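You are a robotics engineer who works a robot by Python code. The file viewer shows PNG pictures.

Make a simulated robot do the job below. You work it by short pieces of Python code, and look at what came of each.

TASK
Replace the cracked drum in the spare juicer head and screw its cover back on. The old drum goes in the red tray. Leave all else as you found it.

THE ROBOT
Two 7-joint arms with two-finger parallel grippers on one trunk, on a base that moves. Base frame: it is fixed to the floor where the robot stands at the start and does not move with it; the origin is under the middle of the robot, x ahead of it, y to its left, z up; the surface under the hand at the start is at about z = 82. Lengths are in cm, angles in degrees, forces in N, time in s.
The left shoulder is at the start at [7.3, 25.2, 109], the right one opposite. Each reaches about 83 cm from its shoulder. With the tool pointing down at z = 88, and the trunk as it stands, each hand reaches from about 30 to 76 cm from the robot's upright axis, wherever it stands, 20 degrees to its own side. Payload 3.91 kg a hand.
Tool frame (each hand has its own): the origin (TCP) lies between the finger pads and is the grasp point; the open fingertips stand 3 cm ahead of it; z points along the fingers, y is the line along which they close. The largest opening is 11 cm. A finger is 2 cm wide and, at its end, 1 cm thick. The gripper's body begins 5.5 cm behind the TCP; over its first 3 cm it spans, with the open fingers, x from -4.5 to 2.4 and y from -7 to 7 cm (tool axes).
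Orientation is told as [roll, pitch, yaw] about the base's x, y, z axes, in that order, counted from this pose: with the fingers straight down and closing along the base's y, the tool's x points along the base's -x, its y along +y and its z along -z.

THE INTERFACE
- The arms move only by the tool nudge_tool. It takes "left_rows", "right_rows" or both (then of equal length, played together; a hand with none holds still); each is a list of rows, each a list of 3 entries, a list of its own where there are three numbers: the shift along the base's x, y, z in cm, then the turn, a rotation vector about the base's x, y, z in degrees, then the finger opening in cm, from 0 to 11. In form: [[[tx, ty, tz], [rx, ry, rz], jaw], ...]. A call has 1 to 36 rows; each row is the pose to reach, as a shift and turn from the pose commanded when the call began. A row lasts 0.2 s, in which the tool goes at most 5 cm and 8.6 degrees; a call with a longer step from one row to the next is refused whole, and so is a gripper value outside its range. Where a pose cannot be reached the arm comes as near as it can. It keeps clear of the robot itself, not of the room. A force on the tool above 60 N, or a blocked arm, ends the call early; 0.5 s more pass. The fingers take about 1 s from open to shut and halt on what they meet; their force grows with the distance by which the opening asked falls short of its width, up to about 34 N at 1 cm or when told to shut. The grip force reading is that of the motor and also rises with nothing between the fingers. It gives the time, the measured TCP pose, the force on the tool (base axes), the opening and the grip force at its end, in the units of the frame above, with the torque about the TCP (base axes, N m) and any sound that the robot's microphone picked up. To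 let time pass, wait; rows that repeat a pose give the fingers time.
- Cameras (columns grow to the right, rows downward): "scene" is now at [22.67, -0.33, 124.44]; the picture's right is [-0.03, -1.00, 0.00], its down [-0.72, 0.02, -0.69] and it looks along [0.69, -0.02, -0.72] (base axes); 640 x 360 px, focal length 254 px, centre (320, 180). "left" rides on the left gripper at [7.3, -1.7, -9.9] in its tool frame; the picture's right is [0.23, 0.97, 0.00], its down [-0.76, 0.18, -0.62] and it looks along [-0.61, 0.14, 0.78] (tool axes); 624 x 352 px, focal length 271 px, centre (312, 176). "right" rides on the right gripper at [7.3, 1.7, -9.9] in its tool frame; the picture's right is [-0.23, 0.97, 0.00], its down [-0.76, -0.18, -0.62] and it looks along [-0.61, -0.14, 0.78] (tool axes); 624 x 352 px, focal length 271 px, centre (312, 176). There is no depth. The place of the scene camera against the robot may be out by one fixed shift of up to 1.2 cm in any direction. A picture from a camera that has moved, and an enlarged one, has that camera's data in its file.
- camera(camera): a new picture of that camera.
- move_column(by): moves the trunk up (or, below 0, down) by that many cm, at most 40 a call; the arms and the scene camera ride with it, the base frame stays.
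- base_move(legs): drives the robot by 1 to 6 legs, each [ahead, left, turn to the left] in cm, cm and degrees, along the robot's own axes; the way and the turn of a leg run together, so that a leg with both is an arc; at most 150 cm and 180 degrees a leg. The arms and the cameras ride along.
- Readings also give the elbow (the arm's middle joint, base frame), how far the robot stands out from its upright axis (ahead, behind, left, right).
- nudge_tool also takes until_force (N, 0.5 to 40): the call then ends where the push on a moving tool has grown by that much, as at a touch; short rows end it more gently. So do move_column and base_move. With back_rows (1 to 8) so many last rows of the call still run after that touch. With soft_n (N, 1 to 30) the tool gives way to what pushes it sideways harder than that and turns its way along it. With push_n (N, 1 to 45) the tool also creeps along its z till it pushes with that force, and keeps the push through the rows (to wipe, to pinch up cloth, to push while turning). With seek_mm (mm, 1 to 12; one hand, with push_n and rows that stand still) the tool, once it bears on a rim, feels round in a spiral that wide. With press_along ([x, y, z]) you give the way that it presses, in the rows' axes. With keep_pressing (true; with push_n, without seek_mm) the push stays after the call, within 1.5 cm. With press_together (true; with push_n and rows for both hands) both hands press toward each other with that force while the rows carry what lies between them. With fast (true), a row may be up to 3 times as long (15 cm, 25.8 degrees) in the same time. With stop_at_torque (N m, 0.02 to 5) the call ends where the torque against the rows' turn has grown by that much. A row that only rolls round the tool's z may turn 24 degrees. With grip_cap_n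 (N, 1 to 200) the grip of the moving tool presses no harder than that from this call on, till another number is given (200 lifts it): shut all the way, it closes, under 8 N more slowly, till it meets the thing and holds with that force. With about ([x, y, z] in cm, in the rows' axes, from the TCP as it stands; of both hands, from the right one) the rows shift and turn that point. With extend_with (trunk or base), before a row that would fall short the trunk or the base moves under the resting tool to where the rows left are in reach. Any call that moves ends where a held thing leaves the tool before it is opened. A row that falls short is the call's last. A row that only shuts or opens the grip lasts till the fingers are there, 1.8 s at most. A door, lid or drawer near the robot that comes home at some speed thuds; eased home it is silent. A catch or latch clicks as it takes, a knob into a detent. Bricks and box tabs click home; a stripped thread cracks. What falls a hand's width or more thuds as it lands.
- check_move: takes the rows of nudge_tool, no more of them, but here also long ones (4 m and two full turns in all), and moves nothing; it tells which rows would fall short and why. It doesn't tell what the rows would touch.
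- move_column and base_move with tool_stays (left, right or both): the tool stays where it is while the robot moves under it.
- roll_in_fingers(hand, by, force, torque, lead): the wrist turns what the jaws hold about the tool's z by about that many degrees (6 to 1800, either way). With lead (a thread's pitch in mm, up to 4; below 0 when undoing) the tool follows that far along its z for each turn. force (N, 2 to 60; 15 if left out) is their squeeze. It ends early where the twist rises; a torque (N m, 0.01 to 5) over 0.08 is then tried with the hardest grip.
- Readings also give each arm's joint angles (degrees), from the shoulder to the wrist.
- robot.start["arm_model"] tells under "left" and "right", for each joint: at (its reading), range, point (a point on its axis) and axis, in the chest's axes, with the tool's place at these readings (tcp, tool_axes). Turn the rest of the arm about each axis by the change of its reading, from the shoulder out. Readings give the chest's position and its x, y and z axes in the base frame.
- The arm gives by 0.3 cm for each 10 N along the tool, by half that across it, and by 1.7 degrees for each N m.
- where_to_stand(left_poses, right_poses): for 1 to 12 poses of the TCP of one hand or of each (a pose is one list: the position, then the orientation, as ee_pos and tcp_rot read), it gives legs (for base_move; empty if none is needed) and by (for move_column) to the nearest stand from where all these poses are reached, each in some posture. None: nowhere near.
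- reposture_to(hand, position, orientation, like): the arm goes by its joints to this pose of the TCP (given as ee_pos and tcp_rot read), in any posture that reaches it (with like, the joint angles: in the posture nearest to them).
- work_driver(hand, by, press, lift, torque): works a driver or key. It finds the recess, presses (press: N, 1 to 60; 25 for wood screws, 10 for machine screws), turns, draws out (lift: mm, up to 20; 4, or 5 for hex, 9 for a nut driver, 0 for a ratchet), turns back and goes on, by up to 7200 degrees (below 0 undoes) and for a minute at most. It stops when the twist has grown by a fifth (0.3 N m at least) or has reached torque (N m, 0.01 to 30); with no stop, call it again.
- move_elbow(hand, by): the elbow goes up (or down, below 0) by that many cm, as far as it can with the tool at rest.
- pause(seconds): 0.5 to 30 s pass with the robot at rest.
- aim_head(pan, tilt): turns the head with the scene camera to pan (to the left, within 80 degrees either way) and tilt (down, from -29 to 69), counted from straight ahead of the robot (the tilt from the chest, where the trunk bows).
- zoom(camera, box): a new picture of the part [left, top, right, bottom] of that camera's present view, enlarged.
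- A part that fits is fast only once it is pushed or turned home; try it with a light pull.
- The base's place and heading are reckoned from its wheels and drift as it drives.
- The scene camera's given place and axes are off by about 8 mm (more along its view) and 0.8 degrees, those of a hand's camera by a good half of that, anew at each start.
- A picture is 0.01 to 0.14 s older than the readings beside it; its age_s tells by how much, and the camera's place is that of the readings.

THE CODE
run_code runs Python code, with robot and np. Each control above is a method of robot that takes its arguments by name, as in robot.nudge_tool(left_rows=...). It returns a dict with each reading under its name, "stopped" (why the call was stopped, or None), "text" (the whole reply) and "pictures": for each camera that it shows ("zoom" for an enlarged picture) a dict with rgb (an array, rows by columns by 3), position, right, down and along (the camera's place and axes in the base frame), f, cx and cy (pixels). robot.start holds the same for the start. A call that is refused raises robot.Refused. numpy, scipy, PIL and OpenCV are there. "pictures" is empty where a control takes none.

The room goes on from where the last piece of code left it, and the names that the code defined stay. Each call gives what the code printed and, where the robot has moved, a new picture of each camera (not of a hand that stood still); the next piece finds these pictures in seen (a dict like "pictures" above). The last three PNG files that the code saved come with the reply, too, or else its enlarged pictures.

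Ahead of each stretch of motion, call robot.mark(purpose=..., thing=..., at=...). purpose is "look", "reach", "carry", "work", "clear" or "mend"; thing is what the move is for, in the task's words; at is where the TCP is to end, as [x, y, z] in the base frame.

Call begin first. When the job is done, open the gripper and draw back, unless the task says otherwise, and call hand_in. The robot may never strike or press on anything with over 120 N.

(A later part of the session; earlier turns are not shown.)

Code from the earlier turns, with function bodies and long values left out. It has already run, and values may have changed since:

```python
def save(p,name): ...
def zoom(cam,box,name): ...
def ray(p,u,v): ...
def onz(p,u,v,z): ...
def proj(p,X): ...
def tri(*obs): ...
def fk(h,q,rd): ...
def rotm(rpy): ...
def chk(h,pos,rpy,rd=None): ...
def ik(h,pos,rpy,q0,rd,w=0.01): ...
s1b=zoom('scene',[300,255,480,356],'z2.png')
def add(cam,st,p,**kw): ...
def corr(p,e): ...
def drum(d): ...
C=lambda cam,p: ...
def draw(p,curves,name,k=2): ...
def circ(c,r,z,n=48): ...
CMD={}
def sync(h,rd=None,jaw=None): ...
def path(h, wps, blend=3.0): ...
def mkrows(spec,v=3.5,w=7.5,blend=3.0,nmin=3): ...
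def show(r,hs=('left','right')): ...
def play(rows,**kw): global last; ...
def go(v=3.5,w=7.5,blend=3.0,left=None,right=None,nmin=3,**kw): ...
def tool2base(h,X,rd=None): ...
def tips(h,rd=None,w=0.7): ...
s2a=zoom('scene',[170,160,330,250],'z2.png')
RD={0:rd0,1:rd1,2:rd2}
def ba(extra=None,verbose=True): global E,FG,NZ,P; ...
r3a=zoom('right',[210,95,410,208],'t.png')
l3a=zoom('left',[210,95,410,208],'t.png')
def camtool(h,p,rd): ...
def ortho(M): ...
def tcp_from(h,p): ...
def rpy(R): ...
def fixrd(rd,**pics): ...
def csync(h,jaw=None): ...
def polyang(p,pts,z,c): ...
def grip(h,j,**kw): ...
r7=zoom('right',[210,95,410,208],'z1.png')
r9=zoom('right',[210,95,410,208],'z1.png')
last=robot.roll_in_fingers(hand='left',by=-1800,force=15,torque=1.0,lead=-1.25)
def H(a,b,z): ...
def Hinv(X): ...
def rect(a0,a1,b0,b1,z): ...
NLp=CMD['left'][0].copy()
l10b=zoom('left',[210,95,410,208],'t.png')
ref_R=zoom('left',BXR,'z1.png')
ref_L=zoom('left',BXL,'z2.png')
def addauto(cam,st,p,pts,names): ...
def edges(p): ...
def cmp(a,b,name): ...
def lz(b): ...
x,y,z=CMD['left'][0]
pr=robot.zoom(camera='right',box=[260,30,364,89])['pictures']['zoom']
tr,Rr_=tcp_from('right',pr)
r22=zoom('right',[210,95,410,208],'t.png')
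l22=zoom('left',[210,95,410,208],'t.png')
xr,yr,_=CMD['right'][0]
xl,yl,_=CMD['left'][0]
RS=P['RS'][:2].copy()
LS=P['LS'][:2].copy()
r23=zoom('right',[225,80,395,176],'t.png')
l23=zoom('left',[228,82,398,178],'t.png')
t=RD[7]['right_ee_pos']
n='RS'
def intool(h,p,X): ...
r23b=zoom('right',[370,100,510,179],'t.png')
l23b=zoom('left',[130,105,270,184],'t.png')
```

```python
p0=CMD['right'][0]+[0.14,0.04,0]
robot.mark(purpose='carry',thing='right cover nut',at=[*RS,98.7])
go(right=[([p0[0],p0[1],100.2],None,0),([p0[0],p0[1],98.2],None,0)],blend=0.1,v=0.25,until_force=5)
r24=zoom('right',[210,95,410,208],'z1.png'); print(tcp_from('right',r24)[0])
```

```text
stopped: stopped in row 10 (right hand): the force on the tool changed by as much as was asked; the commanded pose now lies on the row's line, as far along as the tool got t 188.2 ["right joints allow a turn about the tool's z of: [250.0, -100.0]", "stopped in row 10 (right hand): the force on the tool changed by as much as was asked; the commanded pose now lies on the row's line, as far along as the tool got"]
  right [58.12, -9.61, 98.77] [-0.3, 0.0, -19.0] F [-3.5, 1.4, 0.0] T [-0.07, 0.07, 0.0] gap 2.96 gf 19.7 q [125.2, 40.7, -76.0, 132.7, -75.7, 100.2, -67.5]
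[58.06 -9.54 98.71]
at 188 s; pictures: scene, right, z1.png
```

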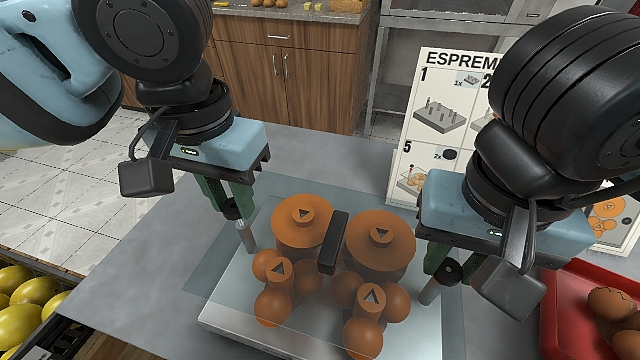

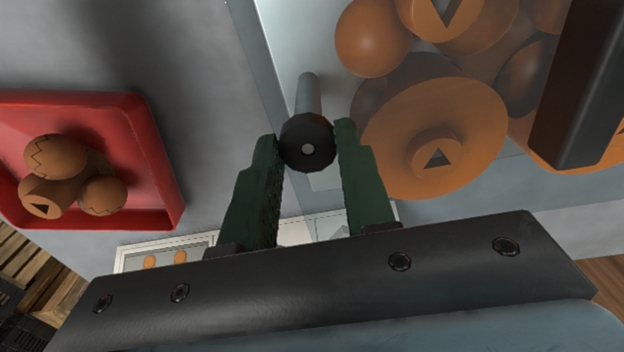

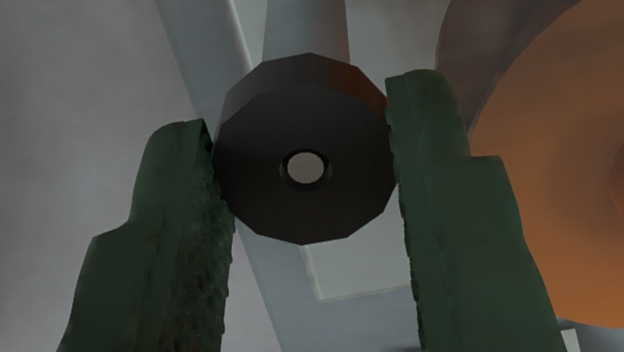

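```python
robot.mark(purpose='work',thing='right cover nut',at=[*RS,98.3])
last=robot.roll_in_fingers(hand='right',by=1500,force=15,torque=0.6,lead=1.25)
show(last,['right'])
r25=zoom('right',[210,95,410,208],'z1.png'); print(tcp_from('right',r25)[0]); save(r3a,'z2.png')
```

```text
stopped: the twist at the wrist rose to the torque asked for t 248.0 ['fingers rolled: 1145.0', 'strokes: 11', 'stopped: the twist at the wrist rose to the torque asked for']
  right [58.03, -9.63, 98.48] [-0.1, -0.8, -97.3] F [0.6, 0.1, -0.3] T [-0.02, 0.02, 0.0] gap 4.68 gf 0.1 q [108.0, 34.6, -58.3, 132.8, -80.6, 115.6, 14.6]
[57.98 -9.47 98.4 ]
at 248 s; pictures: scene, right, z1.png, z2.png
```

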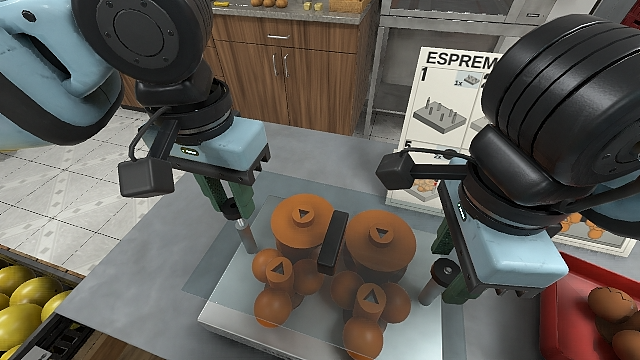

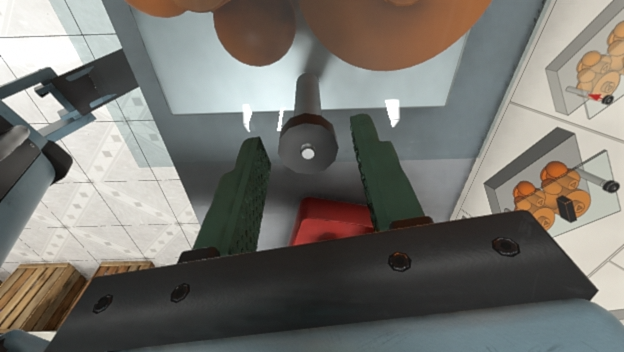

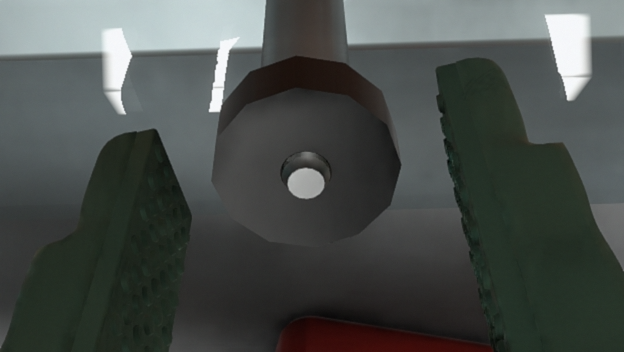

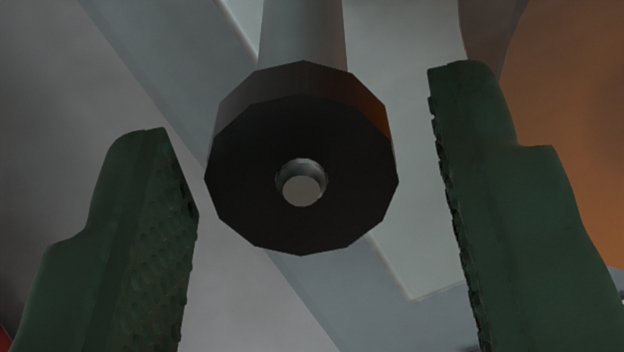

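```python
csync('right',4.7); x,y,z=CMD['right'][0]
robot.mark(purpose='clear',thing='right cover nut',at=[58,-27,105])
go(right=[([x,y,103],[0,0,-97],4.7),([58,-27,105],[0,0,-60],8)],blend=2,v=3)
p0=CMD['left'][0]+[0.07,0.06,0]
robot.mark(purpose='carry',thing='left cover nut',at=[*LS,98.7])
go(left=[([p0[0],p0[1],100.2],None,0),([p0[0],p0[1],98.0],None,0)],blend=0.1,v=0.25,until_force=5)
l24=zoom('left',[210,95,410,208],'z1.png'); print(tcp_from('left',l24)[0])
s24=robot.zoom(camera='scene',box=[300,255,480,356])['pictures']['zoom']; cmp(s1b,s24,'z2.png')
```

```text
stopped: None t 250.5 ["right joints allow a turn about the tool's z of: [230.0, -110.0]"]
  right [57.8, -27.22, 104.98] [0.1, -0.2, -59.8] F [0.4, -0.3, -0.5] T [0.03, 0.02, 0.03] gap 7.9 gf 0.1 q [127.9, 71.9, -65.6, 130.5, -67.0, 111.6, -56.7]
stopped: stopped in row 12 (left hand): the force on the tool changed by as much as was asked; the commanded pose now lies on the row's line, as far along as the tool got t 253.3 ["left joints allow a turn about the tool's z of: [230.0, -110.0]", "stopped in row 12 (left hand): the force on the tool changed by as much as was asked; the commanded pose now lies on the row's line, as far along as the tool got"]
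  left [66.91, 15.87, 98.89] [-0.1, -0.1, -18.9] F [0.1, -0.4, 0.8] T [-0.06, -0.04, 0.01] gap 2.9 gf 22.2 q [126.4, 32.5, -80.6, 113.1, 99.5, -99.4, 62.9]
[67.01 15.98 98.69]
at 253 s; pictures: scene, right, left, z1.png, z2.png
```

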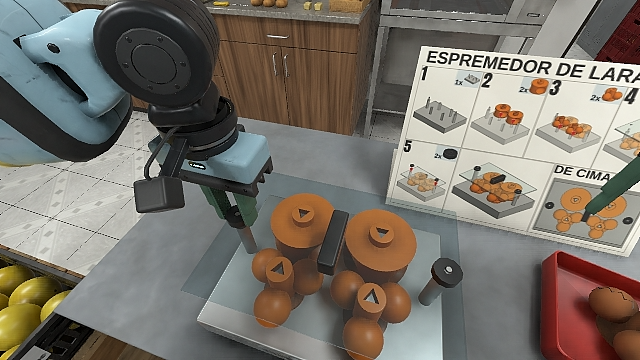

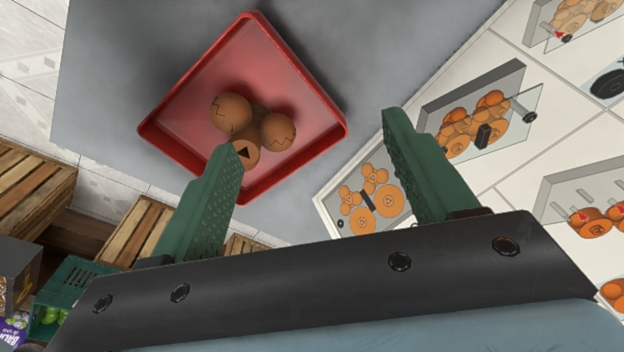

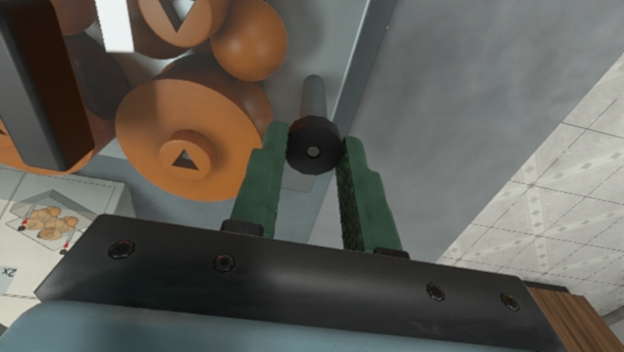

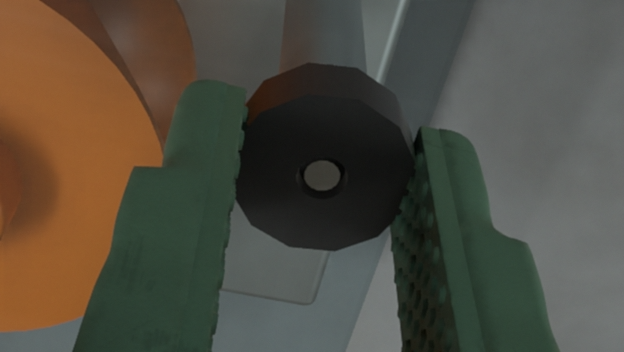

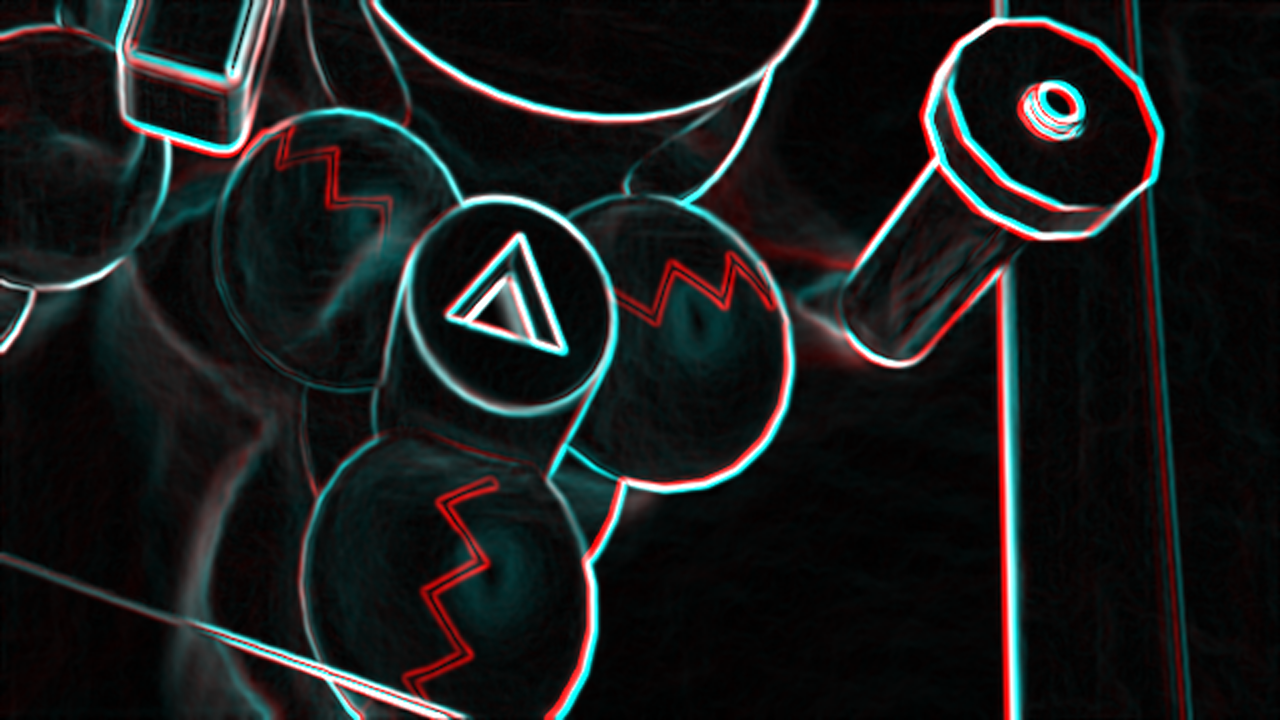

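```python
robot.mark(purpose='work',thing='left cover nut',at=[*LS,98.3])
last=robot.roll_in_fingers(hand='left',by=1500,force=15,torque=0.6,lead=1.25)
show(last,['left'])
l25=zoom('left',[210,95,410,208],'z1.png'); print(tcp_from('left',l25)[0]); save(l3a,'z2.png')
```

```text
stopped: the twist at the wrist rose to the torque asked for t 311.5 ['fingers rolled: 1173.0', 'strokes: 10', 'stopped: the twist at the wrist rose to the torque asked for']
  left [66.82, 15.93, 98.54] [0.1, -0.6, -51.2] F [0.4, -0.1, -0.3] T [0.01, 0.01, 0.0] gap 4.49 gf 0.0 q [109.9, 27.8, -61.3, 113.7, 90.0, -114.9, 32.2]
[66.84 15.89 98.55]
at 312 s; pictures: scene, left, z1.png, z2.png
```

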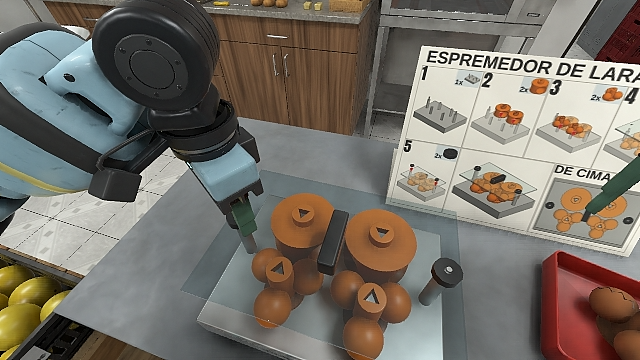

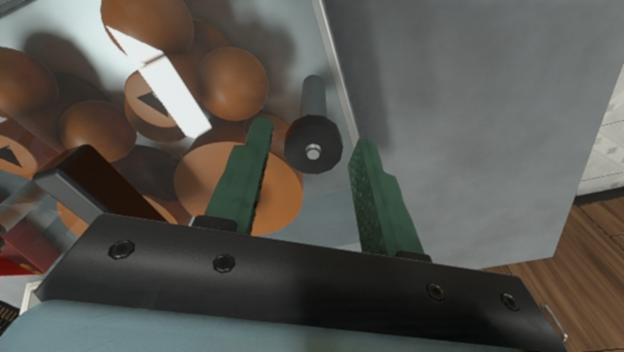

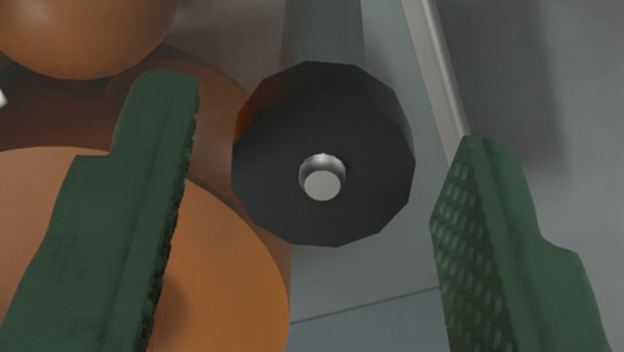

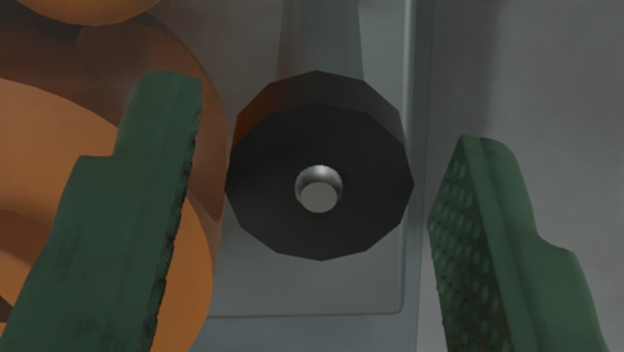

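```python
csync('left',4.5); x,y,z=CMD['left'][0]
robot.mark(purpose='clear',thing='left cover nut',at=[62,32,106])
go(left=[([x,y,103],[0,0,-51],4.9),([62,32,106],[0,0,-30],8)],blend=2,v=3)
f1=zoom('scene',[170,160,500,358],'z1.png')
f2=robot.zoom(camera='scene',box=[170,160,330,250])['pictures']['zoom']; cmp(s2a,f2,'z2.png')
f3=zoom('right',[110,0,400,220],'z3.png')
```

```text
stopped: None t 313.9 ["left joints allow a turn about the tool's z of: [210.0, -140.0]"]
  left [61.91, 32.03, 105.86] [-0.3, -0.1, -29.4] F [-0.4, -0.3, 0.3] T [0.01, 0.0, -0.04] gap 8.08 gf 0.1 q [138.6, 60.9, -79.1, 123.4, 112.9, -106.5, 37.3]
at 314 s; pictures: scene, left, z1.png, z2.png, z3.png
```

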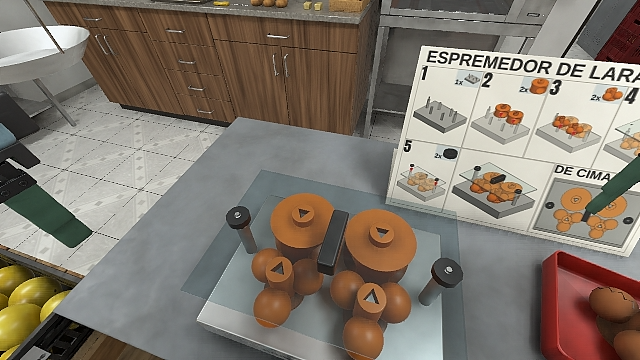

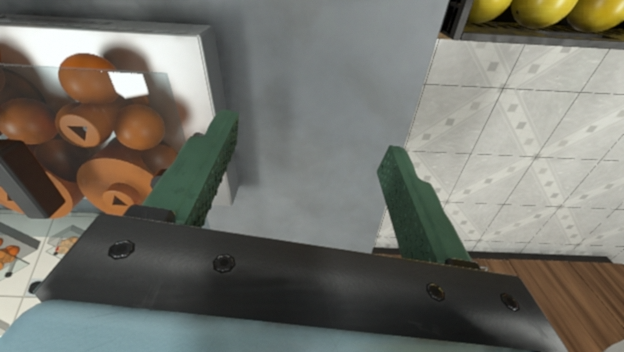

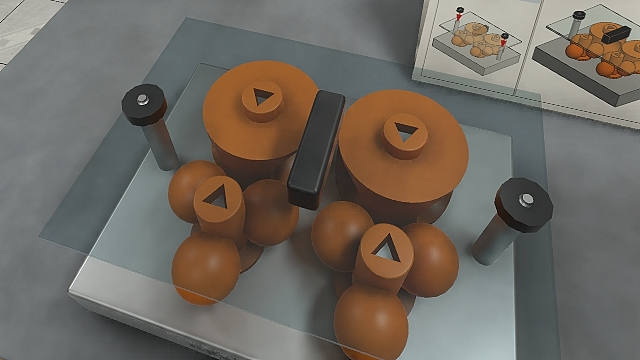

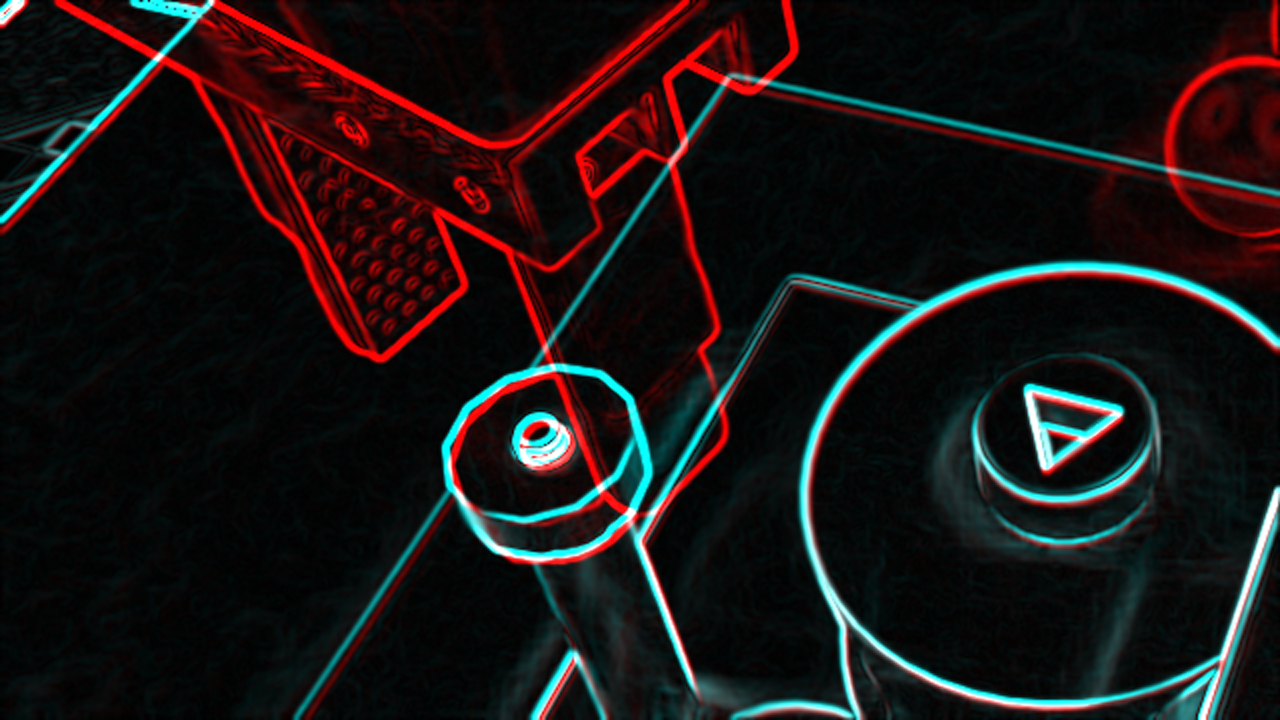

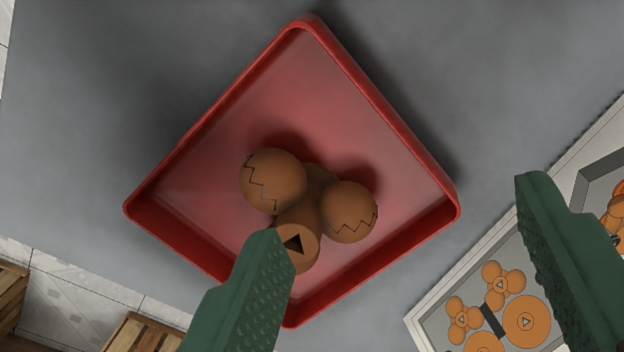

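Request:
hand_in()

```text
Handed in.
```

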